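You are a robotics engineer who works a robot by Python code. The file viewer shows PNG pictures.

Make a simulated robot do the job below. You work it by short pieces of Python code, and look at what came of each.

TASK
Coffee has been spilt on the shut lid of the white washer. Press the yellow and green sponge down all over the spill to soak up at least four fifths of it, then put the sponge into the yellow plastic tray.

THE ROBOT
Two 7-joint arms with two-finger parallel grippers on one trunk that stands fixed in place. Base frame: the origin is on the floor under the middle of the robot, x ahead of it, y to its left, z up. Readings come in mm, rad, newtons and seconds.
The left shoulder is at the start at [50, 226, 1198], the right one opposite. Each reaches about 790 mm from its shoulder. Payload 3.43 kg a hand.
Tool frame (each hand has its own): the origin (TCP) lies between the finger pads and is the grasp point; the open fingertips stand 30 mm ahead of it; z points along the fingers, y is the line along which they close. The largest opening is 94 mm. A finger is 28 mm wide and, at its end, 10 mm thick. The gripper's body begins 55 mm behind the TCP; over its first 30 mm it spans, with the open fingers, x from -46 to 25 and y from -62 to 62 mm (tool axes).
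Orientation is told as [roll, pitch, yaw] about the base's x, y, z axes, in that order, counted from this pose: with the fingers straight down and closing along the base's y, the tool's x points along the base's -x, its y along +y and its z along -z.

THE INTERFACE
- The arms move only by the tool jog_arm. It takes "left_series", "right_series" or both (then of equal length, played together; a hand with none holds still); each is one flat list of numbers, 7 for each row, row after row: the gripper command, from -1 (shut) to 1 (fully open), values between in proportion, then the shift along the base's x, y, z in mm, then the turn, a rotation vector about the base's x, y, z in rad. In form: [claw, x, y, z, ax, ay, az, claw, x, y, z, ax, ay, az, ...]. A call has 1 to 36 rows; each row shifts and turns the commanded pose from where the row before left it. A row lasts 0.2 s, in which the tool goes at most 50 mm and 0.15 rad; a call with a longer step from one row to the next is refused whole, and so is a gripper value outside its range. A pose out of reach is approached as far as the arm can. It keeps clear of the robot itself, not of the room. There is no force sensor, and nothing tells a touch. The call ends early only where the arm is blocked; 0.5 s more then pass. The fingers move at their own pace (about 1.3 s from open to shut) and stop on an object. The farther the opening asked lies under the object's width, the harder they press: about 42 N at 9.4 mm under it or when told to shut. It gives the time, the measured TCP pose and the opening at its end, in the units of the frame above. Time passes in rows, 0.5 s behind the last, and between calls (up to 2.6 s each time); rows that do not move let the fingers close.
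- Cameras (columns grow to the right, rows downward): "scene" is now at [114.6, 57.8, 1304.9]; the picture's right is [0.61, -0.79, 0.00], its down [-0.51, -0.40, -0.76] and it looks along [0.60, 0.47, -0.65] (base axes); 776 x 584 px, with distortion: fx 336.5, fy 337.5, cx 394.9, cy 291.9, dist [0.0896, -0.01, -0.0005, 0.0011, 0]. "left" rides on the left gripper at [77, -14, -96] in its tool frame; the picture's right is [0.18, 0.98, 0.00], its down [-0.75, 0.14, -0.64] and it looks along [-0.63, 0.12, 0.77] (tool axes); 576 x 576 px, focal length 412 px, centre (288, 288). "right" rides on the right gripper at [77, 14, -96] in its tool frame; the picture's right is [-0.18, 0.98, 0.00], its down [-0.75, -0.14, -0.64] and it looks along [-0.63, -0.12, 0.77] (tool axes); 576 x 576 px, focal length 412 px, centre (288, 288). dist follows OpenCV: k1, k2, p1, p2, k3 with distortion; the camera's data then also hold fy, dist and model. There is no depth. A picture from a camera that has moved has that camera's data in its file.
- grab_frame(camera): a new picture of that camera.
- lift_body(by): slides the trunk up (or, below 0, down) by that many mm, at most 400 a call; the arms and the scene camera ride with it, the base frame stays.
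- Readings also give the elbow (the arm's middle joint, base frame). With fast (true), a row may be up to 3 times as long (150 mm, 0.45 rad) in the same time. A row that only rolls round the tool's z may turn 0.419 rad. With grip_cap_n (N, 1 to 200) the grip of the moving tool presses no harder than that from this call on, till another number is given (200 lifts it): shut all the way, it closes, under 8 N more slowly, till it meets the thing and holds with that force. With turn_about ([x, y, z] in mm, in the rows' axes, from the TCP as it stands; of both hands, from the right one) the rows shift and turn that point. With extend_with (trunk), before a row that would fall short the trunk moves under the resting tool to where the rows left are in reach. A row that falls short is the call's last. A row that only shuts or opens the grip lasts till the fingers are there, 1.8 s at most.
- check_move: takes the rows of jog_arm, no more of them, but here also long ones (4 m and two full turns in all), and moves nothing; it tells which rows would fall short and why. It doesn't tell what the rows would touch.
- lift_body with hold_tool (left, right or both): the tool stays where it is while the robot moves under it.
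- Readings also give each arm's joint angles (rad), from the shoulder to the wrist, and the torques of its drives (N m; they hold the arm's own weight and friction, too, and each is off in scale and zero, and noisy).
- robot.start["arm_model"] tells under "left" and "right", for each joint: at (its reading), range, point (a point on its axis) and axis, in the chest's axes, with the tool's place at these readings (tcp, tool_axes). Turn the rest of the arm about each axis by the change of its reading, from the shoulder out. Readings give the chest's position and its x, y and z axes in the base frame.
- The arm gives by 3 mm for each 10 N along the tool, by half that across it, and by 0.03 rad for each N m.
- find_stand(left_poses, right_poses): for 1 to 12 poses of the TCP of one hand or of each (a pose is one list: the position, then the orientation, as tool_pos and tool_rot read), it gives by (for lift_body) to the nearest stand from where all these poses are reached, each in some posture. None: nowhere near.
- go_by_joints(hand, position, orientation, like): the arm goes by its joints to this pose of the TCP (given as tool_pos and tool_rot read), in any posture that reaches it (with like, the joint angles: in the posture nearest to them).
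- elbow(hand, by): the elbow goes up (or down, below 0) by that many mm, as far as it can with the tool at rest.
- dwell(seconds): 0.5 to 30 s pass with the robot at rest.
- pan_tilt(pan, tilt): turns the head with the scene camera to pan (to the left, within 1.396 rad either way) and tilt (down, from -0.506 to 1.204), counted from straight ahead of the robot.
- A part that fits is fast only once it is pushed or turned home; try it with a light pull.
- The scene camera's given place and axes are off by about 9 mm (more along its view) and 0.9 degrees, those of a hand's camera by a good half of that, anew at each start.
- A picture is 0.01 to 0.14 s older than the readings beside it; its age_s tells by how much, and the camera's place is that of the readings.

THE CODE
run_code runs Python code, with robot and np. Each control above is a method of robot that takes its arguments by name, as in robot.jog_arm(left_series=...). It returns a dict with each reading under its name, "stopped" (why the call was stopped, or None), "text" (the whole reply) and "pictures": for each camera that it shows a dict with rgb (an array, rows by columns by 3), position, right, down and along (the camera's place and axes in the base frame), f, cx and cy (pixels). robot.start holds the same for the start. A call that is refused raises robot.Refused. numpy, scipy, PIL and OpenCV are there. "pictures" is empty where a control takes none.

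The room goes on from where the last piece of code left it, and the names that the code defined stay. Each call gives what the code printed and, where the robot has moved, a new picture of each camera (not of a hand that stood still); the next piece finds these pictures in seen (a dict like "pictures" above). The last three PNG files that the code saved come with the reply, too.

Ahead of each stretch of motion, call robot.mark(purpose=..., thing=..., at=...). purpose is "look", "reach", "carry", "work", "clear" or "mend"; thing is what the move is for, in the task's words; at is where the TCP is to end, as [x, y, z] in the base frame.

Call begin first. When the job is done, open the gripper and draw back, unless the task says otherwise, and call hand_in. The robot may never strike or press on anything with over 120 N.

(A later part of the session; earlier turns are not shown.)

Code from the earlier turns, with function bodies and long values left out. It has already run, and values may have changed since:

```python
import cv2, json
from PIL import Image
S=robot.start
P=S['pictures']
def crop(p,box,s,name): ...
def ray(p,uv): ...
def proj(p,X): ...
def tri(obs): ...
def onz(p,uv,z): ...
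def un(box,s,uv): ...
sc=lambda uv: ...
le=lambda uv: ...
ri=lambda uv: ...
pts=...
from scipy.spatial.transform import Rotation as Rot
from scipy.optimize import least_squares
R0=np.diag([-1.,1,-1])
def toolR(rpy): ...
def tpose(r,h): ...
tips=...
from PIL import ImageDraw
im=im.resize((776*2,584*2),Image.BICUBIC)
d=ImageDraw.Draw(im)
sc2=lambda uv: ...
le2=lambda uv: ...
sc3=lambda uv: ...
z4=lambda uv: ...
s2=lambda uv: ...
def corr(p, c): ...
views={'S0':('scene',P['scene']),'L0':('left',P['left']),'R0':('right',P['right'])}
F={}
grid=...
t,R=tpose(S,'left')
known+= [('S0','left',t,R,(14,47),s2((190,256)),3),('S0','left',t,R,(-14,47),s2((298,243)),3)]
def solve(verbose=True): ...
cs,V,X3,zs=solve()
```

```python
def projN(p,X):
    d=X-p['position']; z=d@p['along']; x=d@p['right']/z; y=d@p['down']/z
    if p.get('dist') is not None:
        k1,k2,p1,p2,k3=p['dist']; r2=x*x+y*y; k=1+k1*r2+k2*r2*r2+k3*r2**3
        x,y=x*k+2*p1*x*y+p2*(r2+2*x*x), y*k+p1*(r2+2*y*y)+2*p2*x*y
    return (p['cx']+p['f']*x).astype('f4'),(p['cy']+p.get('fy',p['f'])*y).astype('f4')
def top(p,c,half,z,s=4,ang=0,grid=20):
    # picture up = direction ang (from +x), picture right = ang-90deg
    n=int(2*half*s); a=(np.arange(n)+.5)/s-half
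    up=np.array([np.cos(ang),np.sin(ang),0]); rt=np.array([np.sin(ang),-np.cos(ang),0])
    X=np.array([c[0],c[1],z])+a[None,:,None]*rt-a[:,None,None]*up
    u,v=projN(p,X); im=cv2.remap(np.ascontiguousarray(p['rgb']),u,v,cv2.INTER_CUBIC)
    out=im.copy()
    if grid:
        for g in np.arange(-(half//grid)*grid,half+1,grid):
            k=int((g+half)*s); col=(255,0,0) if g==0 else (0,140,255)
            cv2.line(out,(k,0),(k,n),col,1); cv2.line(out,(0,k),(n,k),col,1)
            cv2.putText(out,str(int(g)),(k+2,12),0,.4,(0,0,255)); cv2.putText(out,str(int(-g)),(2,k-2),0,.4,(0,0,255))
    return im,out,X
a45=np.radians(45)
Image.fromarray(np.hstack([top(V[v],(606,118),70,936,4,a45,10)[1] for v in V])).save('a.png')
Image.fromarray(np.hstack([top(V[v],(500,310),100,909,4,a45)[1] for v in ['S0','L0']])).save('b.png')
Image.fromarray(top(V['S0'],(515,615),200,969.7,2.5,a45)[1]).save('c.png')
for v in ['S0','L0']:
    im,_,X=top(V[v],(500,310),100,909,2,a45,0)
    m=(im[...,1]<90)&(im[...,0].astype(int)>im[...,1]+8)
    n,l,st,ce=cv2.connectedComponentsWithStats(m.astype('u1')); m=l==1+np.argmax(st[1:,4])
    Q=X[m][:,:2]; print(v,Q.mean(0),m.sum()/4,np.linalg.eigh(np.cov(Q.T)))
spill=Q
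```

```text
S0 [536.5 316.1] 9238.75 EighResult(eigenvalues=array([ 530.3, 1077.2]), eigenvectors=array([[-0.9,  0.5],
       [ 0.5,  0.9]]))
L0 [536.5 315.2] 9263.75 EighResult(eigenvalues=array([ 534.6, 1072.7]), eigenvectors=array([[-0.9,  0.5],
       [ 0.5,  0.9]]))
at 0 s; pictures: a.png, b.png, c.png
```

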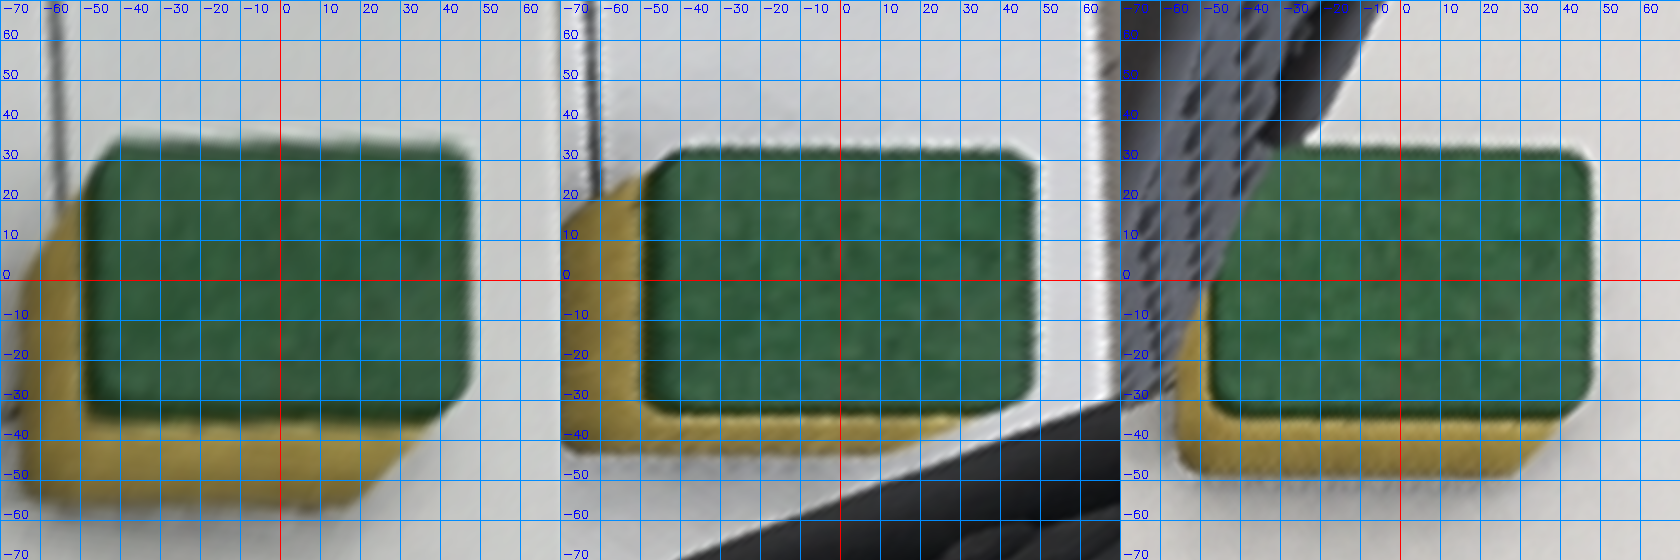

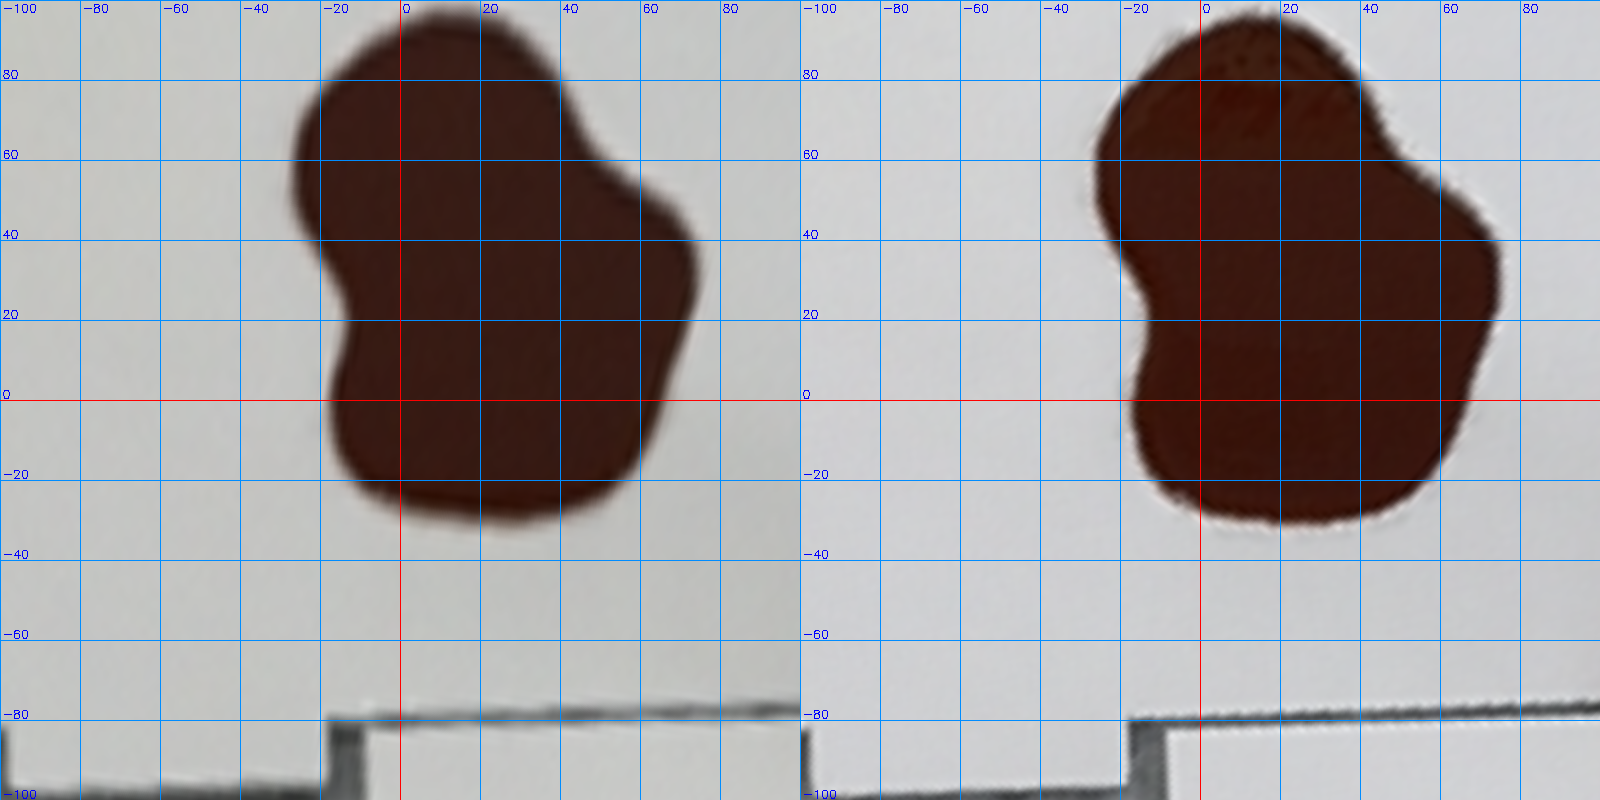

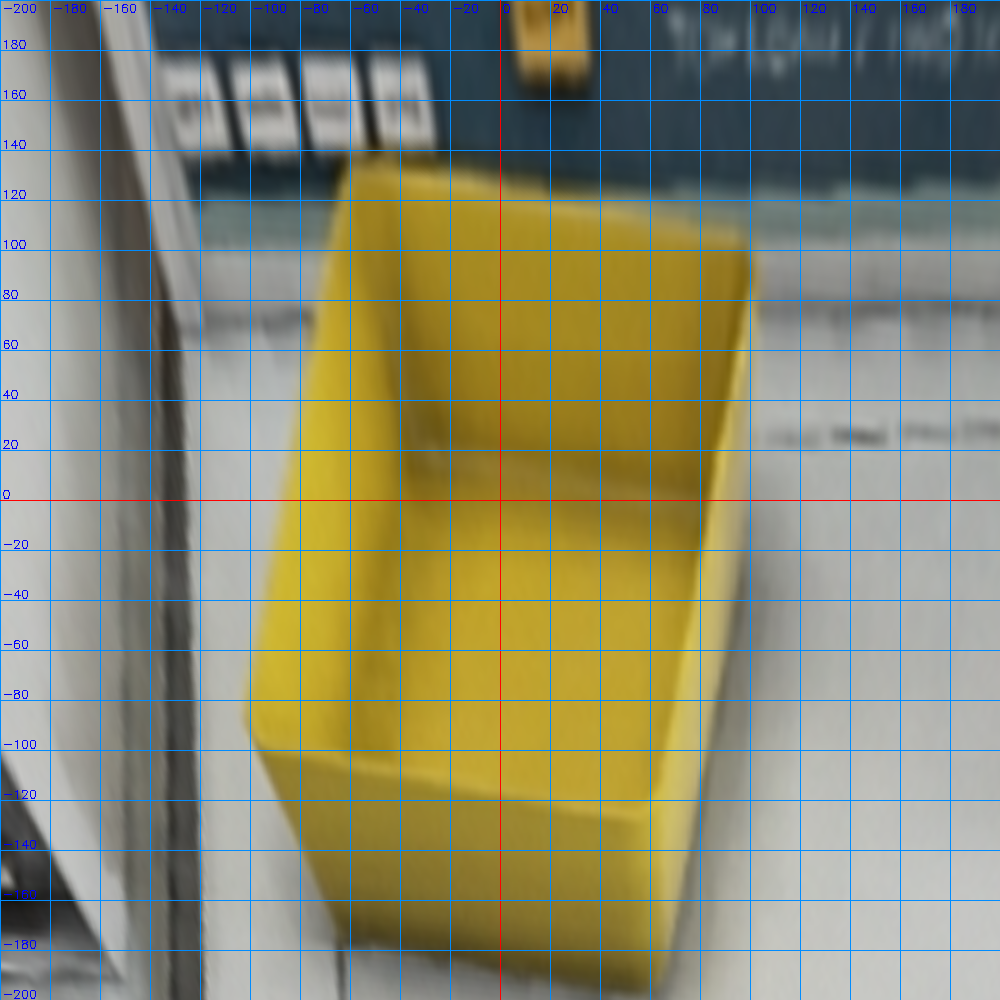

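```python
from scipy.interpolate import CubicSpline
def path(p0,vias,yaw0,yaw1,grip,vmax=42,n=None,grip0=None):
    W=np.array([p0]+list(vias),float)
    s=np.r_[0,np.cumsum(np.linalg.norm(np.diff(W,axis=0),axis=1))]
    if len(W)>2:
        f=CubicSpline(s,W,bc_type='natural'); D=f(np.linspace(0,s[-1],400))
    else: D=W[0]+np.linspace(0,1,400)[:,None]*(W[1]-W[0])
    L=np.r_[0,np.cumsum(np.linalg.norm(np.diff(D,axis=0),axis=1))]
    def prof(n):
        t=(np.arange(n)+.5)/n; w=np.minimum(1,np.minimum(t,1-t)/.25); w=np.sin(w*np.pi/2); return np.r_[0,np.cumsum(w)]/w.sum()
    if n is None:
        n=2
        while np.diff(prof(n)).max()*L[-1]>vmax or np.diff(prof(n)).max()*abs(yaw1-yaw0)>.13: n+=1
    a=prof(n); Q=np.array([np.interp(a*L[-1],L,D[:,i]) for i in range(3)]).T
    rows=[]
    for i in range(n):
        g=grip if grip0 is None else grip0+(grip-grip0)*a[i+1]
        rows.append([g,*(Q[i+1]-Q[i]),0,0,(a[i+1]-a[i])*(yaw1-yaw0)])
    return rows
flat=lambda rows:[float(x) for r in rows for x in r]
p0=np.array(S['left_tool_pos']); yawS=np.radians(-45.5)
rows=path(p0,[(430,225,1190),(606,118,1020)],0.001,yawS,1)
print(len(rows),robot.check_move(left_series=flat(rows))['text'])
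chk=rows+[[1,0,0,-72,0,0,0],[1,0,0,50,0,0,0],[1,-85,172,0,0,0,0],[1,0,0,-55,0,0,0],[1,40,55,0,0,0,0],[1,0,0,90,0,0,0],[1,-74,252,0,0,0,-.17],[1,0,0,-85,0,0,0]]
print(robot.check_move(left_series=flat(chk))['text'])
uvf=lambda X:np.array([(X[0]-X[1]),(X[0]+X[1])])*.7071
for nm,uv in [('nb coin box front right bottom',(203,275)),('washer back-left',(248,205)),('washer front-left',(178,405)),('own coin box FL',(500,252)),('own coin box FR',(549,249))]:
    X=onz(V['S0'],uv,909); print(nm,X,uvf(X))
print('tray',uvf((516,617)),uvf((487,597)),'sponge',uvf((606,118)),'spill',uvf((536,316)))
```

```text
16 left hand would fall short: row 11, 12, 13, 14, 15, 16 (row 11: joint 1, 2 at its end (1 is at the shoulder); short by 6.0 mm and 0.0 rad; another posture of the arm reaches the last pose; with extend_with the robot looks for a place from which the rows are in reach)
left hand would fall short: row 11, 12, 13, 14, 15, 16, 17, 18, 19, 20, 21, 22, 23, 24 (row 11: joint 1, 2 at its end (1 is at the shoulder); short by 6.0 mm and 0.0 rad; another posture of the arm reaches the last pose; with extend_with the robot looks for a place from which the rows are in reach)
nb coin box front right bottom [301.6 682.2 909. ] [-269.1  695.6]
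washer back-left [533.  878.3 909. ] [-244.2  997.9]
washer front-left [135.3 439.1 909. ] [-214.8  406.2]
own coin box FL [736.5 257.7 909. ] [338.5 703. ]
own coin box FR [809.8 180.  909. ] [445.3 699.9]
tray [-71.4 801.1] [-77.8 766.5] sponge [345.1 511.9] spill [155.6 602.4]
at 0 s; pictures: scene
```

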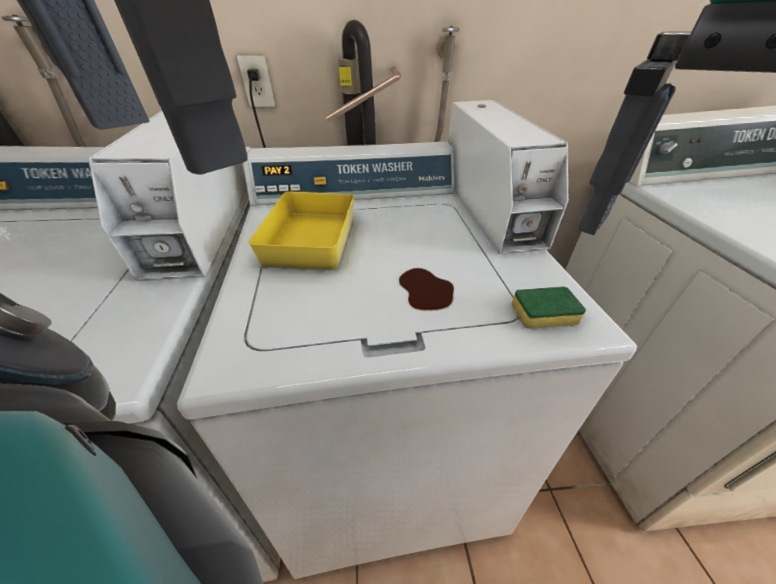

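```python
AM=S['arm_model']
def fk(q,h='left',chest=np.array([0,0,1196.6])):
    m=AM[h]; R=np.eye(3); t=np.zeros(3); pts_=[]
    for i in range(7):
        p=np.array(m['point'][i]); a=np.array(m['axis'][i]); a=a/np.linalg.norm(a)
        pts_.append(R@p+t+chest)
        Ri=Rot.from_rotvec(a*(q[i]-m['at'][i])).as_matrix()
        t=R@(p-Ri@p)+t; R=R@Ri
    return R@np.array(m['tcp'])+t+chest, R@np.array(m['tool_axes']).T, np.array(pts_)
rng=np.array(AM['left']['range']); q0=np.array(S['left_joint angles'])
def ik(pos,rpy,qi,w=.5,chest=np.array([0,0,1196.6])):
    Rt=toolR(rpy)
    def r(q):
        t,R,_=fk(q,chest=chest); return np.r_[t-pos,300*Rot.from_matrix(R@Rt.T).as_rotvec(),w*(q-qi)]
    o=least_squares(r,np.clip(qi,rng[:,0]+.051,rng[:,1]-.051),bounds=(rng[:,0]+.05,rng[:,1]-.05))
    return o.x,np.linalg.norm(o.fun[:6])
np.set_printoptions(precision=2,suppress=True,linewidth=170)
rs=np.random.RandomState(0); sols=[]
for i in range(60):
    q,e=ik(np.array([606,118,1020.]),[0,0,yawS],rs.uniform(rng[:,0],rng[:,1]))
    if e<1: sols.append(q)
sols.sort(key=lambda q:np.linalg.norm(q-q0))
for q in sols: print(q,fk(q)[2][3],round(np.linalg.norm(q-q0),2))
print(robot.find_stand(left_poses=[[606,118,1020,0,0,yawS],[606,118,948,0,0,yawS],[520,290,945,0,0,yawS],[560,340,945,0,0,yawS],[487,597,1030,0,0,-.96],[487,597,950,0,0,-.96]]))
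```

```text
[ 1.22 -0.35  0.37  0.8  -0.5  -1.96 -0.79] [ 326.82  127.65 1115.91] 5.12
[ 1.24 -0.01 -0.48  0.8   0.49 -1.96 -0.42] [ 343.22  212.3  1115.48] 5.27
[ 1.24 -0.01 -0.48  0.8   0.49 -1.96 -0.42] [ 343.22  212.31 1115.49] 5.27
[ 1.24 -0.01 -0.48  0.8   0.49 -1.96 -0.42] [ 343.22  212.31 1115.48] 5.27
[ 1.24 -0.01 -0.48  0.8   0.49 -1.96 -0.42] [ 343.22  212.32 1115.48] 5.27
[ 1.24 -0.01 -0.48  0.8   0.49 -1.96 -0.42] [ 343.22  212.35 1115.48] 5.27
[ 1.27  0.03 -0.59  0.8   0.62 -1.93 -0.37] [ 345.02  222.32 1121.17] 5.3
[ 1.3   0.07 -0.72  0.8   0.76 -1.9  -0.33] [ 346.9   233.08 1129.3 ] 5.34
[ 1.31  0.08 -0.77  0.8   0.81 -1.88 -0.31] [ 347.47  236.41 1132.34] 5.35
[ 1.37  0.13 -0.96  0.8   1.   -1.82 -0.26] [ 349.56  249.02 1147.08] 5.41
[ 1.38  0.14 -0.98  0.8   1.02 -1.82 -0.26] [ 349.74  250.2  1148.8 ] 5.42
[ 1.39  0.15 -1.04  0.8   1.08 -1.8  -0.25] [ 350.21  253.2  1153.61] 5.44
[ 1.42  0.16 -1.11  0.8   1.15 -1.77 -0.23] [ 350.73  256.71 1160.15] 5.47
[ 1.43  0.17 -1.14  0.8   1.18 -1.76 -0.23] [ 350.92  258.   1162.88] 5.48
[ 1.44  0.17 -1.16  0.8   1.2  -1.75 -0.23] [ 351.02  258.78 1164.65] 5.49
[ 1.47  0.18 -1.26  0.8   1.3  -1.71 -0.21] [ 351.46  262.18 1173.78] 5.53
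[ 1.78  0.15 -2.08  0.8   2.06 -1.4  -0.25] [ 348.12  254.59 1251.55] 5.98
[ 1.91  0.04 -2.51  0.8   2.5  -1.26 -0.37] [ 341.72  225.57 1283.97] 6.33
[ 1.22 -0.35  0.37  0.8   2.64  1.95  2.35] [ 326.88  127.67 1116.08] 6.47
[ 1.22 -0.35  0.37  0.8   2.64  1.95  2.35] [ 326.87  127.66 1116.08] 6.47
[ 1.22 -0.35  0.37  0.8   2.64  1.95  2.35] [ 326.88  127.67 1116.09] 6.47
[ 1.22 -0.35  0.35  0.8   2.65  1.96  2.35] [ 327.09  128.73 1115.54] 6.48
[ 1.22 -0.35  0.35  0.8   2.65  1.96  2.35] [ 327.09  128.74 1115.53] 6.48
[ 1.22 -0.35  0.35  0.8   2.65  1.96  2.35] [ 327.1   128.75 1115.54] 6.48
[ 1.92  0.04 -2.52  0.8  -0.63  1.26  2.77] [ 341.65  224.95 1284.21] 6.67
{'stopped': None, 'text': 'by: None', 'by': None, 'pictures': {}}
at 0 s; pictures: scene
```

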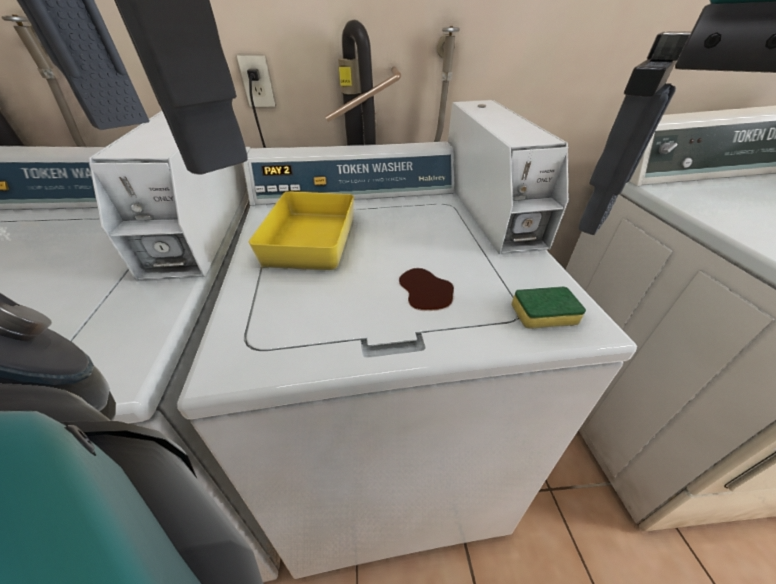

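```python
for q4 in [0.035,.2,.3,.4,.5,.6,.8]:
    q=q0.copy();q[3]=q4; pp=fk(q)[2]; print(q4,np.linalg.norm(pp[5]-pp[1]))
for ps in [[606,118,1020,0,0,yawS],[606,118,948,0,0,yawS],[520,290,945,0,0,yawS],[560,340,945,0,0,yawS],[487,597,1030,0,0,-.96],[487,597,950,0,0,-.96],[487,597,950,0,0,-.78],[487,597,950,0,0,0.6],[470,585,950,0,0,-.96]]:
    print(ps,robot.find_stand(left_poses=[ps])['text'])
    sols=[]
    for i in range(25):
        q,e=ik(np.array(ps[:3],float),ps[3:],rs.uniform(rng[:,0],rng[:,1]))
        if e<1: sols.append(q)
    print(len(sols))
    sols.sort(key=lambda q:(q[5]>0,q[2]))
    for q in sols[::max(1,len(sols)//5)]: print('   ',q,fk(q)[2][3])
```

```text
0.035 598.5870729618879
0.2 598.9841545220465
0.3 597.2413421327657
0.4 594.006136850532
0.5 589.2866315767828
0.6 583.0946324669358
0.8 566.3587591977498
[606, 118, 1020, 0, 0, np.float64(-0.7941248096574199)] by: 0.0
11
    [ 1.72  0.18 -1.91  0.8   1.9  -1.46 -0.22] [ 349.79  261.32 1236.47]
    [ 1.29  0.05 -0.68  0.8   0.71 -1.91 -0.34] [ 346.27  229.39 1126.25]
    [ 1.92  0.04 -2.52  0.8  -0.63  1.26  2.77] [ 341.65  224.95 1284.21]
    [ 1.81  0.14 -2.16  0.8  -1.    1.37  2.88] [ 347.16  250.24 1258.43]
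    [ 1.45  0.17 -1.2   0.8  -1.9   1.74  2.92] [ 351.23  260.   1168.11]
    [ 1.22 -0.35  0.37  0.8   2.64  1.95  2.35] [ 326.87  127.66 1116.07]
[606, 118, 948, 0, 0, np.float64(-0.7941248096574199)] by: -100.0
13
    [ 1.53  0.18 -1.74  0.77  1.67 -1.42 -0.21] [ 352.01  261.31 1180.85]
    [ 1.27  0.13 -1.02  0.77  1.   -1.68 -0.28] [ 342.85  249.06 1116.45]
    [ 1.08 -0.24  0.1   0.77 -0.21 -1.85 -0.68] [ 320.15  153.97 1075.69]
    [ 1.11 -0.35  0.39  0.77 -0.52 -1.81 -0.79] [ 316.15  128.06 1085.33]
    [ 1.42  0.19 -1.46  0.77 -1.73  1.53  2.93] [ 349.41  261.94 1154.56]
    [ 1.18  0.06 -0.73  0.77 -2.44  1.77  2.79] [ 337.02  230.35 1094.95]
    [ 1.11 -0.35  0.39  0.77  2.62  1.81  2.35] [ 316.23  128.07 1085.49]
[520, 290, 945, 0, 0, np.float64(-0.7941248096574199)] by: 0.0
16
    [ 1.76  0.78 -2.08  1.43  1.77 -1.23 -0.21] [ 276.7   426.03 1230.82]
    [ 1.46  0.84 -1.6   1.43  1.51 -1.45 -0.2 ] [ 267.33  437.4  1171.24]
    [ 1.17  0.79 -1.14  1.43  1.27 -1.66 -0.24] [ 261.08  429.5  1115.32]
    [ 1.84  0.74 -2.22  1.43 -1.28  1.16  2.91] [ 280.08  418.31 1248.18]
    [ 1.95 -0.35  2.42  1.43  1.02  0.98  1.6 ] [ 324.64  133.27 1290.32]
    [ 2.   -0.3   2.52  1.43  0.92  0.92  1.65] [ 324.39  147.04 1302.78]
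[560, 340, 945, 0, 0, np.float64(-0.7941248096574199)] by: 0.0
17
    [ 1.51  0.77 -1.67  1.13  1.59 -1.42 -0.44] [ 280.87  423.47 1179.77]
    [ 1.17  0.72 -1.03  1.13  1.19 -1.67 -0.48] [ 275.19  412.51 1112.39]
    [ 0.91  0.43 -0.29  1.13  0.54 -1.96 -0.73] [ 281.04  347.47 1040.06]
    [ 1.13 -0.24  0.95  1.13 -0.95 -1.8  -1.48] [ 325.68  169.81 1079.9 ]
    [ 1.06  0.65 -0.78  1.13 -2.14  1.78  2.61] [ 275.32  397.66 1085.41]
    [ 1.46 -0.34  1.59  1.13  1.64  1.48  1.55] [ 341.59  144.24 1163.58]
[487, 597, 1030, 0, 0, -0.96] by: None
21
    [ 2.    0.95 -2.52  0.72  2.18 -1.4  -1.37] [ 225.71  466.3  1259.27]
    [-1.05  2.38  0.01  0.72  2.76 -1.27 -1.53] [ 250.2   435.58 1289.14]
    [ 1.24  0.94 -0.58  0.72 -2.26  1.85  1.76] [ 232.84  464.8  1150.88]
    [-1.1   2.23  0.47  0.72 -0.83  1.36  1.74] [ 230.27  460.44 1267.93]
    [1.51 0.36 1.33 0.72 1.81 1.7  1.12] [ 326.87  351.94 1185.83]
    [1.8  0.38 1.96 0.72 1.07 1.43 1.16] [ 319.61  356.38 1250.83]
[487, 597, 950, 0, 0, -0.96] by: None
14
    [ 1.32  1.03 -1.29  0.69  1.44 -1.51 -1.32] [ 218.7   476.33 1159.07]
    [ 1.02  0.87 -0.35  0.69  0.74 -1.73 -1.43] [ 231.97  452.82 1107.2 ]
    [ 1.54  0.37  1.79  0.69 -1.72 -1.41 -2.01] [ 325.84  353.92 1183.19]
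    [ 1.63  1.02 -2.02  0.69 -1.24  1.35  1.81] [ 225.4   474.54 1198.39]
    [ 1.15  0.98 -0.84  0.69 -2.    1.62  1.8 ] [ 221.37  469.51 1134.32]
    [1.08 0.53 0.62 0.69 2.81 1.8  1.37] [ 283.38  389.83 1090.3 ]
    [1.65 0.41 2.07 0.69 1.1  1.3  1.17] [ 321.4   363.15 1209.01]
[487, 597, 950, 0, 0, -0.78] by: None
17
    [ 0.99  0.77 -0.06  0.69  0.46 -1.79 -1.33] [ 243.79  436.9  1093.96]
    [ 1.74  0.47  2.31  0.69 -2.33 -1.22 -1.74] [ 313.24  375.53 1227.6 ]
    [ 1.55  1.03 -1.81  0.69 -1.37  1.39  2.  ] [ 222.34  476.51 1187.69]
    [ 1.02  0.87 -0.37  0.69 -2.39  1.73  1.9 ] [ 231.74  453.27 1107.88]
    [1.47 0.36 1.64 0.69 1.61 1.48 1.31] [ 325.53  352.01 1167.73]
    [1.8  0.53 2.52 0.69 0.54 1.17 1.48] [ 303.27  389.15 1239.48]
[487, 597, 950, 0, 0, 0.6] by: None
18
    [ 1.72  0.99 -2.25  0.69  2.06 -1.3   0.2 ] [ 230.19  470.7  1210.61]
    [ 1.05  0.57  0.5   0.69 -0.19 -1.82 -0.17] [ 276.16  397.82 1087.4 ]
    [ 1.36  0.37  1.38  0.69 -1.24 -1.59 -0.44] [ 320.97  353.45 1142.18]
    [ 1.56  0.38  1.84  0.69 -1.77 -1.39 -0.45] [ 325.43  355.21 1188.13]
    [ 1.11  0.96 -0.72  0.69 -2.1   1.65 -2.94] [ 223.28  466.17 1127.04]
    [1.4  0.36 1.48 0.69 1.79 1.55 2.69] [ 323.2   352.33 1151.53]
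[470, 585, 950, 0, 0, -0.96] by: 0.0
20
    [ 1.76  1.1  -2.17  0.9   1.91 -1.29 -1.24] [ 201.11  489.42 1213.93]
    [ 0.85  0.87 -0.15  0.9   0.69 -1.83 -1.38] [ 212.09  455.49 1079.91]
    [ 0.85  0.7   0.21  0.9   0.28 -1.91 -1.55] [ 236.64  423.64 1059.91]
    [ 1.5   1.14 -1.69  0.9  -1.48  1.41  1.93] [ 193.24  494.06 1184.42]
    [-1.1   2.35 -0.01  0.91 -0.37  1.03  1.64] [ 248.84  442.55 1274.9 ]
at 0 s; pictures: scene
```

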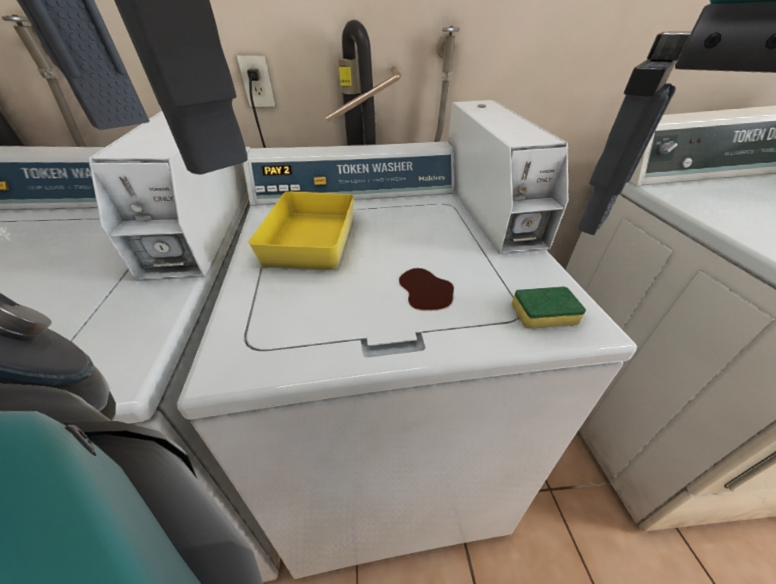

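```python
yawB=yawS+np.pi
for nm,vias in [('straight',[(606,118,1020)]),('via1',[(430,225,1190),(606,118,1020)]),('down',[(260,290,1150),(430,230,1060),(606,118,1020)]),('down2',[(220,300,1130),(400,260,1050),(606,118,1020)]),('down3',[(200,290,1080),(400,240,1030),(606,118,1020)])]:
    for yw in (yawS,yawB):
        rows=path(p0,vias,0.001,yw,1)
        print(nm,round(yw,2),len(rows),robot.check_move(left_series=flat(rows))['text'])
# joint-space interpolation
for yw,qi in [(yawB,[1.5,.18,-1.5,.8,-1.64,1.55,-.2]),(yawS,[1.5,.18,-1.5,.8,1.5,-1.55,-.2])]:
    q1,e=ik(np.array([606,118,1020.]),[0,0,yw],np.array(qi)); print(q1,e)
    for a in np.linspace(0,1,11):
        t,R,pp=fk(q0+a*(q1-q0)); print(round(a,1),t.round(),R[:,2],pp[3].round(),pp[5].round())
```

```text
straight -0.79 16 left hand would fall short: row 12, 13, 14, 15, 16 (row 12: joint 1, 2 at its end (1 is at the shoulder); short by 36.0 mm and 0.052 rad; another posture of the arm reaches the last pose; with extend_with the robot looks for a place from which the rows are in reach)
straight 2.35 23 left hand would fall short: row 17, 18, 19, 20, 21, 22 (row 17: joint 1, 2 at its end (1 is at the shoulder); short by 28.0 mm and 0.122 rad; another posture of the arm reaches the last pose; with extend_with the robot looks for a place from which the rows are in reach)
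via1 -0.79 16 left hand would fall short: row 11, 12, 13, 14, 15, 16 (row 11: joint 1, 2 at its end (1 is at the shoulder); short by 6.0 mm and 0.0 rad; another posture of the arm reaches the last pose; with extend_with the robot looks for a place from which the rows are in reach)
via1 2.35 23 left hand would fall short: row 16, 17, 18, 19, 20, 21, 22 (row 16: joint 1, 2 at its end (1 is at the shoulder); short by 10.0 mm and 0.035 rad; another posture of the arm reaches the last pose; with extend_with the robot looks for a place from which the rows are in reach)
down -0.79 17 left hand would fall short: row 13, 14, 15, 16, 17 (row 13: joint 1, 2 at its end (1 is at the shoulder); short by 20.0 mm and 0.035 rad; another posture of the arm reaches the last pose; with extend_with the robot looks for a place from which the rows are in reach)
down 2.35 23 left hand would fall short: row 18, 19, 20, 21, 22, 23 (row 18: joint 1, 2 at its end (1 is at the shoulder); short by 31.0 mm and 0.122 rad; another posture of the arm reaches the last pose; with extend_with the robot looks for a place from which the rows are in reach)
down2 -0.79 18 left hand would fall short: row 14, 15, 16, 17, 18 (row 14: joint 1, 2, 7 at its end (1 is at the shoulder); short by 22.0 mm and 0.035 rad; another posture of the arm reaches the last pose; with extend_with the robot looks for a place from which the rows are in reach)
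down2 2.35 23 left hand would fall short: row 18, 19, 20, 21, 22, 23 (row 18: joint 1, 2 at its end (1 is at the shoulder); short by 23.0 mm and 0.087 rad; another posture of the arm reaches the last pose; with extend_with the robot looks for a place from which the rows are in reach)
down3 -0.79 20 left hand would fall short: row 5, 6, 7, 16, 17, 18, 19, 20 (row 5: joint 4 at its end (1 is at the shoulder); short by 25.0 mm and 0.035 rad; another posture of the arm reaches the last pose; with extend_with the robot looks for a place from which the rows are in reach)
down3 2.35 23 left hand would fall short: row 6, 7, 8, 19, 20, 21, 22, 23 (row 6: joint 4 at its end (1 is at the shoulder); short by 35.0 mm and 0.122 rad; another posture of the arm reaches the last pose; with extend_with the robot looks for a place from which the rows are in reach)
[ 1.56  0.2  -1.49  0.8  -1.63  1.62 -0.2 ] 7.707021773493196e-05
0.0 [ 193.  289. 1283.] [ 0. -0. -1.] [ -26.  461. 1374.] [ 192.  289. 1473.]
0.1 [ 232.  330. 1286.] [ 0.11 -0.24 -0.96] [ -12.  497. 1321.] [ 211.  375. 1470.]
0.2 [ 277.  369. 1271.] [ 0.18 -0.43 -0.89] [  15.  520. 1268.] [ 244.  450. 1439.]
0.3 [ 330.  392. 1237.] [ 0.19 -0.56 -0.8 ] [  55.  529. 1219.] [ 293.  499. 1390.]
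0.4 [ 387.  392. 1192.] [ 0.17 -0.65 -0.74] [ 104.  525. 1180.] [ 355.  515. 1333.]
0.5 [ 443.  366. 1143.] [ 0.1  -0.69 -0.72] [ 158.  507. 1152.] [ 423.  496. 1280.]
0.6 [ 492.  320. 1097.] [ 0.02 -0.67 -0.74] [ 213.  476. 1138.] [ 488.  447. 1238.]
0.7 [ 531.  262. 1059.] [-0.06 -0.6  -0.8 ] [ 263.  435. 1137.] [ 543.  375. 1211.]
0.8 [ 560.  204. 1030.] [-0.11 -0.45 -0.88] [ 306.  384. 1149.] [ 581.  290. 1198.]
0.9 [ 583.  155. 1015.] [-0.1  -0.25 -0.96] [ 336.  327. 1170.] [ 601.  202. 1198.]
1.0 [ 606.  118. 1020.] [ 0.  0. -1.] [ 352.  267. 1196.] [ 606.  118. 1210.]
[ 1.56  0.2  -1.49  0.8   1.51 -1.62 -0.2 ] 7.730208388285165e-05
0.0 [ 193.  289. 1283.] [ 0. -0. -1.] [ -26.  461. 1374.] [ 192.  289. 1473.]
0.1 [ 243.  256. 1326.] [ 0.17 -0.63 -0.76] [ -12.  497. 1321.] [ 211.  375. 1470.]
0.2 [ 302.  273. 1401.] [ 0.3  -0.93 -0.2 ] [  15.  520. 1267.] [ 244.  450. 1439.]
0.3 [ 376.  341. 1456.] [ 0.44 -0.83  0.35] [  55.  529. 1219.] [ 293.  499. 1390.]
0.4 [ 473.  422. 1449.] [ 0.62 -0.49  0.61] [ 104.  525. 1180.] [ 355.  515. 1333.]
0.5 [ 582.  463. 1378.] [ 0.84 -0.18  0.52] [ 158.  507. 1152.] [ 423.  497. 1280.]
0.6 [ 675.  437. 1270.] [ 0.98 -0.05  0.17] [ 213.  476. 1138.] [ 488.  447. 1238.]
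0.7 [ 724.  357. 1159.] [ 0.96 -0.1  -0.27] [ 263.  435. 1137.] [ 543.  375. 1211.]
0.8 [ 719.  257. 1072.] [ 0.73 -0.17 -0.66] [ 306.  384. 1149.] [ 581.  291. 1198.]
0.9 [ 672.  173. 1024.] [ 0.37 -0.15 -0.92] [ 336.  327. 1169.] [ 601.  203. 1198.]
1.0 [ 606.  118. 1020.] [-0. -0. -1.] [ 352.  267. 1196.] [ 606.  118. 1210.]
at 0 s; pictures: scene
```

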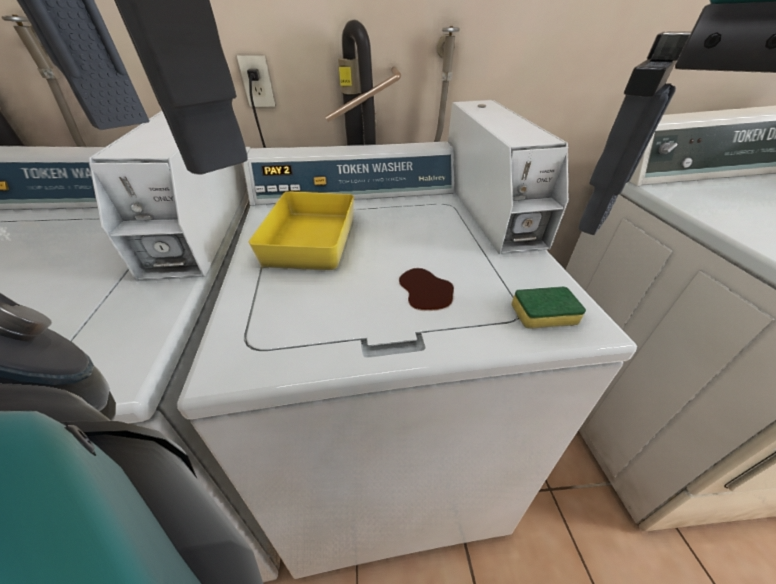

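```python
q1,e=ik(np.array([606,118,1020.]),[0,0,yawB],np.array([1.5,.18,-1.5,.8,-1.64,1.55,-.2]))
robot.mark(purpose="reach",thing="yellow and green sponge",at=[606,118,1020])
r1=robot.go_by_joints(hand="left",position=[606,118,1020],orientation=[0,0,float(yawB)],like=[float(x) for x in q1])
print(r1['text'])
```

```text
clock: 4.5
left_tool_pos: [606.8, 117.8, 1020.8]
left_tool_rot: [0.002, 0.004, 2.349]
left_grip_width: 94.1
left_joint angles: [1.576, 0.202, -1.52, 0.799, -1.6, 1.609, -0.197]
left_joint torques: [16.75, -0.3, 4.82, -0.07, 0.05, -0.05, -0.05]
left_elbow: [352.8, 267.2, 1198.4]
right_tool_pos: [345.4, 26.6, 1237.4]
right_tool_rot: [0.001, 0.002, -0.001]
right_grip_width: 94.0
right_joint angles: [2.08, 0.162, -1.384, 1.566, -1.054, 1.815, -1.625]
right_joint torques: [10.95, 2.19, 5.65, -1.79, -0.04, 0.06, 0.02]
right_elbow: [314.7, -252.1, 1346.8]
trunk travel left (down, up): [-225.0, 42.0]
chest position: [-0.6, -0.1, 1196.2]
chest axes: [[1.0, 0.0, 0.0001], [0.0, 1.0, 0.0], [-0.0001, 0.0, 1.0]]
head pan, tilt: [0.66, 0.705]
at 4 s; pictures: scene, left
```

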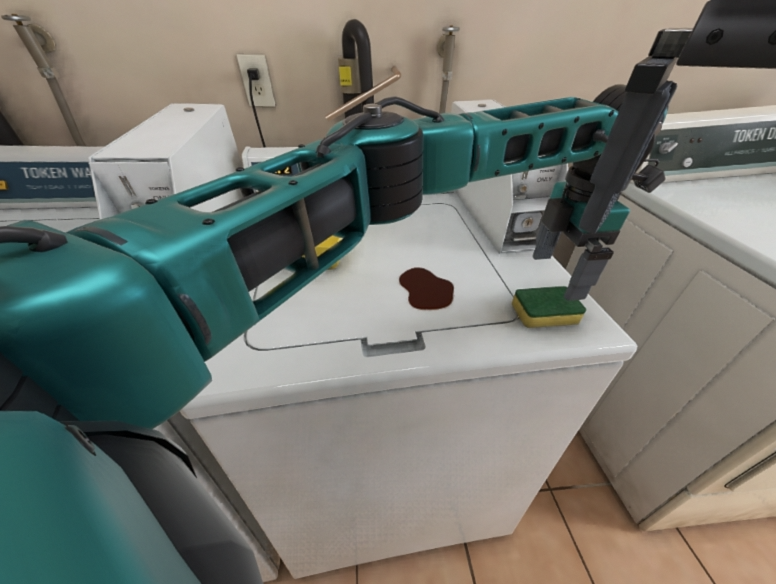

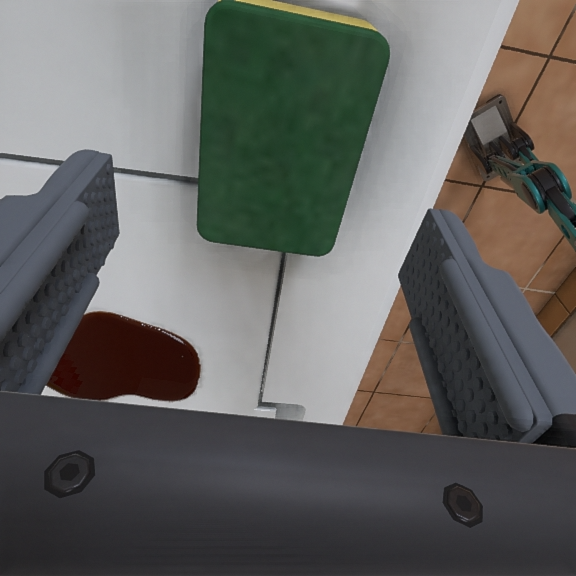

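```python
P1=dict(seen)
L1=corr(P1['left'],cs['left']); S1=corr(P1['scene'],cs['scene'])
t,R=tpose(r1,'left'); print(R.T@(P1['left']['position']-t), P1['scene']['position'])
Image.fromarray(np.hstack([top(L1,(606,118),70,936,5,a45,10)[1],top(S1,(606,118),70,936,5,a45,10)[1]])).save('a.png')
A=top(L1,(520,240),170,909,2.5,a45,0)[0];B=top(V['L0'],(520,240),170,909,2.5,a45,0)[0]
Image.fromarray(np.hstack([A,(A//2+B//2)])).save('b.png')
crop(P1['left'],(200,340,360,440),8,'c.png')
```

```text
[ 77.22 -13.94 -95.62] [ 114.6   57.8 1303.7]
at 4 s; pictures: a.png, b.png, c.png
```

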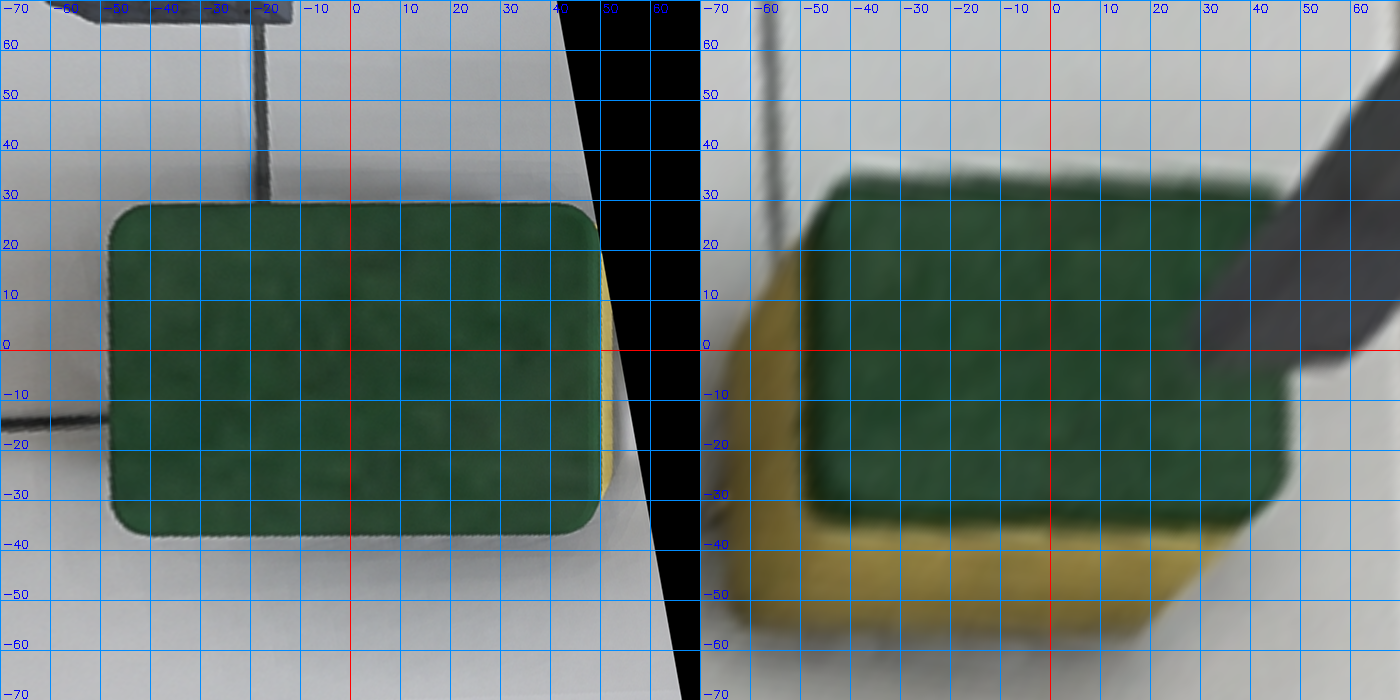

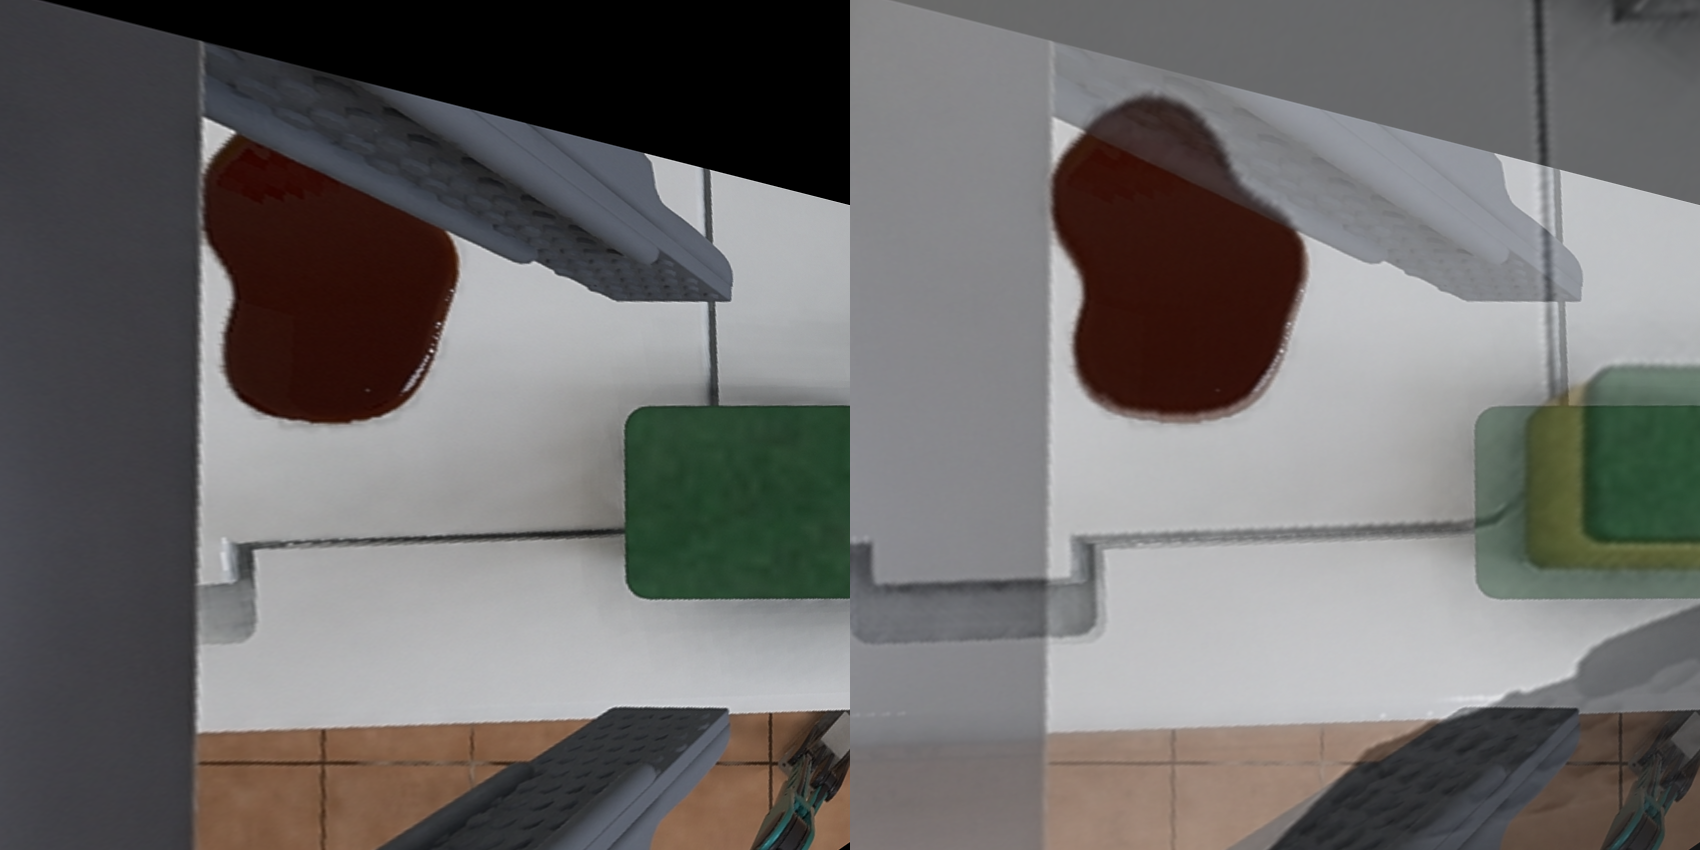

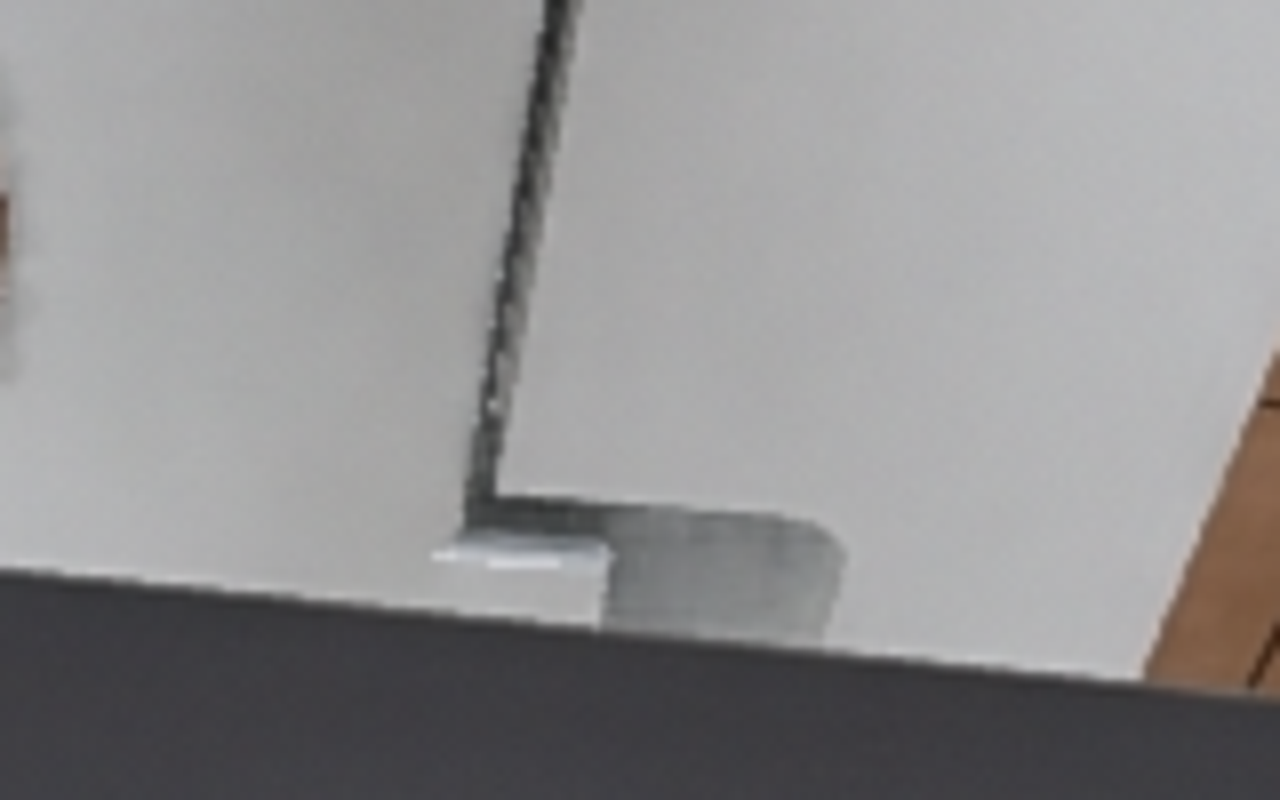

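```python
from scipy.ndimage import map_coordinates
U=np.array([.70711,-.70711,0]);Vv=np.array([.70711,.70711,0])
def w3(u,v,z): return u*U+v*Vv+np.array([0,0,z])
def sample(p,X,ch=None):
    u,v=projN(p,X); g=p['rgb'].astype(float); g=g.mean(2) if ch is None else ch(g)
    return map_coordinates(g,[v,u],order=1)
def seam(p,kind,rngs,c,z=909):
    out=[]
    for a in rngs:
        s=np.linspace(-9,9,91)
        X=np.array([w3(c+d,a,z) if kind=='side' else w3(a,c+d,z) for d in s])
        g=sample(p,X); w=np.clip(np.median(g)-g-0.4*(np.median(g)-g.min()),0,None)
        if np.median(g)-g.min()<25: continue
        out.append(proj(p,(X*w[:,None]).sum(0)/w.sum()))
    return out
V['L1']=L1; views['L1']=('left',P1['left'])
lines=[]
for v,rs_,rf in [('S0',range(570,690,10),range(130,270,10)),('L0',range(570,690,10),range(130,270,10)),('L1',range(548,580,4),range(130,260,10)),('R0',[],range(130,185,8))]:
    for uv in seam(V[v],'side',rs_,309): lines.append((v,'side',uv))
    for uv in seam(V[v],'front',rf,495): lines.append((v,'front',uv))
for v in V:
    for k in ('side','front'):
        Q=np.array([uvf(onz(V[v],uv,909)) for vv,kk,uv in lines if vv==v and kk==k])
        if len(Q): print(v,k,len(Q),Q[0],Q[-1])
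```

```text
S0 side 12 [311.96 570.  ] [304.24 680.  ]
S0 front 14 [130.   492.31] [260.   496.27]
L0 side 12 [308.32 570.  ] [304.18 680.  ]
L0 front 14 [130.   492.01] [260.   496.89]
R0 front 7 [130.   491.95] [178.   493.51]
L1 side 8 [313.29 548.  ] [313.01 576.  ]
L1 front 13 [130.   488.97] [250.   493.59]
at 4 s; pictures: none, as the robot has not moved
```

```python
lines=[l for l in lines if not (l[0]=='S0' and l[1]=='side' and uvf(onz(V['S0'],l[2],909))[1]<585)]
# sponge top edges against the white lid
def edge(p,side,rngs,z=936):
    out=[]; cu,cv=345,510
    for a in rngs:
        s=np.linspace(-7,7,71)
        X=np.array([{'back':w3(cu+a,cv+33+d,z),'front':w3(cu+a,cv-33-d,z),'left':w3(cu-48-d,cv+a,z),'right':w3(cu+48+d,cv+a,z)}[side] for d in s])
        g=sample(p,X,lambda g:g[...,0]); th=(g[:8].mean()+g[-8:].mean())/2
        i=np.argmax(g>th)
        if i==0: continue
        f=(th-g[i-1])/(g[i]-g[i-1]); out.append(proj(p,X[i-1]+f*(X[i]-X[i-1])))
    return out
E=[]
for v,sides in [('L1',{'back':range(-30,31,10),'front':range(-30,31,10),'left':range(-20,21,10)}),('L0',{'back':range(-30,31,15),'right':range(-15,16,10)}),('R0',{'back':range(-10,31,10),'right':range(-15,16,10)}),('S0',{'back':range(-30,31,15),'right':range(-15,16,10)})]:
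    for s_,rg in sides.items():
        for uv in edge(V[v],s_,rg): E.append((v,s_,uv))
F['notch3'][1]['L1']=un((200,340),8,(842,530))
F['notch2'][1]['L1']=un((200,340),8,(610,548))
def solve2():
    names=[k for k in F if k not in 'ABCD' or True]; vn=list(views)
    x0=np.concatenate([cs['scene'],cs['left'],cs['right'],[909,936,970,594.6,-305.3,-0.8,338,30,13.6,47.4],[309,-.03,495,.03,345,510,0,48,33],np.zeros(6*len(vn))]+[X3[k] for k in names])
    o0=37+6*len(vn)
    def unpack(x):
        c={'scene':x[:6],'left':x[6:12],'right':x[12:18]}
        return c,{v:corr(views[v][1],c[views[v][0]]+x[37+6*i:43+6*i]) for i,v in enumerate(vn)}
    cache={}
    def nray(v,uv,W):
        key=(v,tuple(uv))
        if key not in cache:
            p=views[v][1]; o,d=ray(p,uv); cache[key]=np.linalg.solve(np.array([p['right'],p['down'],p['along']]).T,d)
        p=W[v]; return p['position'],np.array([p['right'],p['down'],p['along']]).T@cache[key]
    def hit(v,uv,W,z):
        o,d=nray(v,uv,W); return uvf(o+d*(z-o[2])/d[2])
    def res(x):
        c,W=unpack(x); r=[]
        zl,zt,zr,gx,gy,ga,gs,tz,tx,ty=x[18:28]; su,sa,fv,fa,cu,cv_,ca,hl,hw=x[28:37]
        for k,s in (('scene',1),('left',.6),('right',.6)): r+=list(c[k]/(s*np.array([7,7,18,.012,.012,.012])))
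        r+=list((x[37:o0].reshape(-1,6)/np.array([.8,.8,.8,.002,.002,.002])).ravel())
        r+=[(tz-30)/1,(tx-14)/1,(ty-47)/.7,(sa+fa)/.002]
        for i,k in enumerate(names):
            X=x[o0+3*i:o0+3+3*i]; pl=F[k][0]
            if pl: r.append((X[2]-{'lid':zl,'top':zt,'rim':zr,'floor':0}[pl])/.7)
            for v,uv in F[k][1].items(): r+=list((proj(W[v],X)-uv)/F[k][2])
        for v,(i,j),uv in grid:
            X=[gx+gs*(i*np.cos(ga)-j*np.sin(ga)),gy+gs*(i*np.sin(ga)+j*np.cos(ga)),0]; r+=list((proj(W[v],X)-uv)/.6)
        for v,h,t,R,(a,b),uv,s in known:
            r+=list((proj(W[v],t+R@np.array([np.sign(a)*tx,np.sign(b)*ty,tz]))-uv)/s)
        t,R=tpose(r1,'left')
        for (a,b),uv in tips['left'].items(): r+=list((proj(W['L1'],t+R@np.array([np.sign(a)*tx,np.sign(b)*ty,tz]))-uv)/1.5)
        for v,k,uv in lines:
            a,b=hit(v,uv,W,zl); r.append(((a-su-sa*(b-600)) if k=='side' else (b-fv-fa*(a-200)))/1.2)
        for v,k,uv in E:
            a,b=hit(v,uv,W,zt)-np.array([cu,cv_]); a,b=a+ca*b,b-ca*a
            r.append({'back':b-hw,'front':-b-hw,'left':-a-hl,'right':a-hl}[k]/(.7 if v=='L1' else 1.5))
        return np.array(r)
    o=least_squares(res,x0,loss='soft_l1',f_scale=2,x_scale='jac',max_nfev=40)
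    c,W=unpack(o.x); sd=np.sqrt(np.diag(np.linalg.inv(o.jac.T@o.jac)))
    for k in c: print(k,c[k][:3],np.degrees(c[k][3:]))
    print(o.x[18:21],sd[18:21],o.x[28:37],o.cost); print(o.x[37:o0].reshape(-1,6))
    return c,W,o.x
cs2,V2,xx=solve2()
print('sponge centre',w3(xx[32],xx[33],xx[19]),np.degrees(xx[34]))
Image.fromarray(np.hstack([top(V2[v],w3(xx[32],xx[33],0)[:2],70,xx[19],4,a45,10)[1] for v in ['L1','L0','S0']])).save('a.png')
```

```text
scene [ -3.63  -5.7  -13.55] [ 0.32  0.15 -0.06]
left [ 6.31 -1.25 17.39] [-0.65 -0.12  0.2 ]
right [ 2.32 -1.8   5.1 ] [ 0.36 -0.39 -0.22]
[907.66 937.83 969.42] [1.83 2.26 6.02] [311.    -0.03 494.35   0.03 345.89 509.99  -0.    48.17  32.89] 16.678327406330062
[[-0.05 -0.07 -0.03  0.    0.   -0.  ]
 [ 0.78 -0.05  0.26 -0.    0.    0.  ]
 [ 0.08 -0.06  0.03  0.   -0.   -0.  ]
 [-0.55  0.01 -0.18 -0.   -0.   -0.  ]]
sponge centre [605.2  116.04 937.83] -0.2481363696096003
at 4 s; pictures: a.png
```

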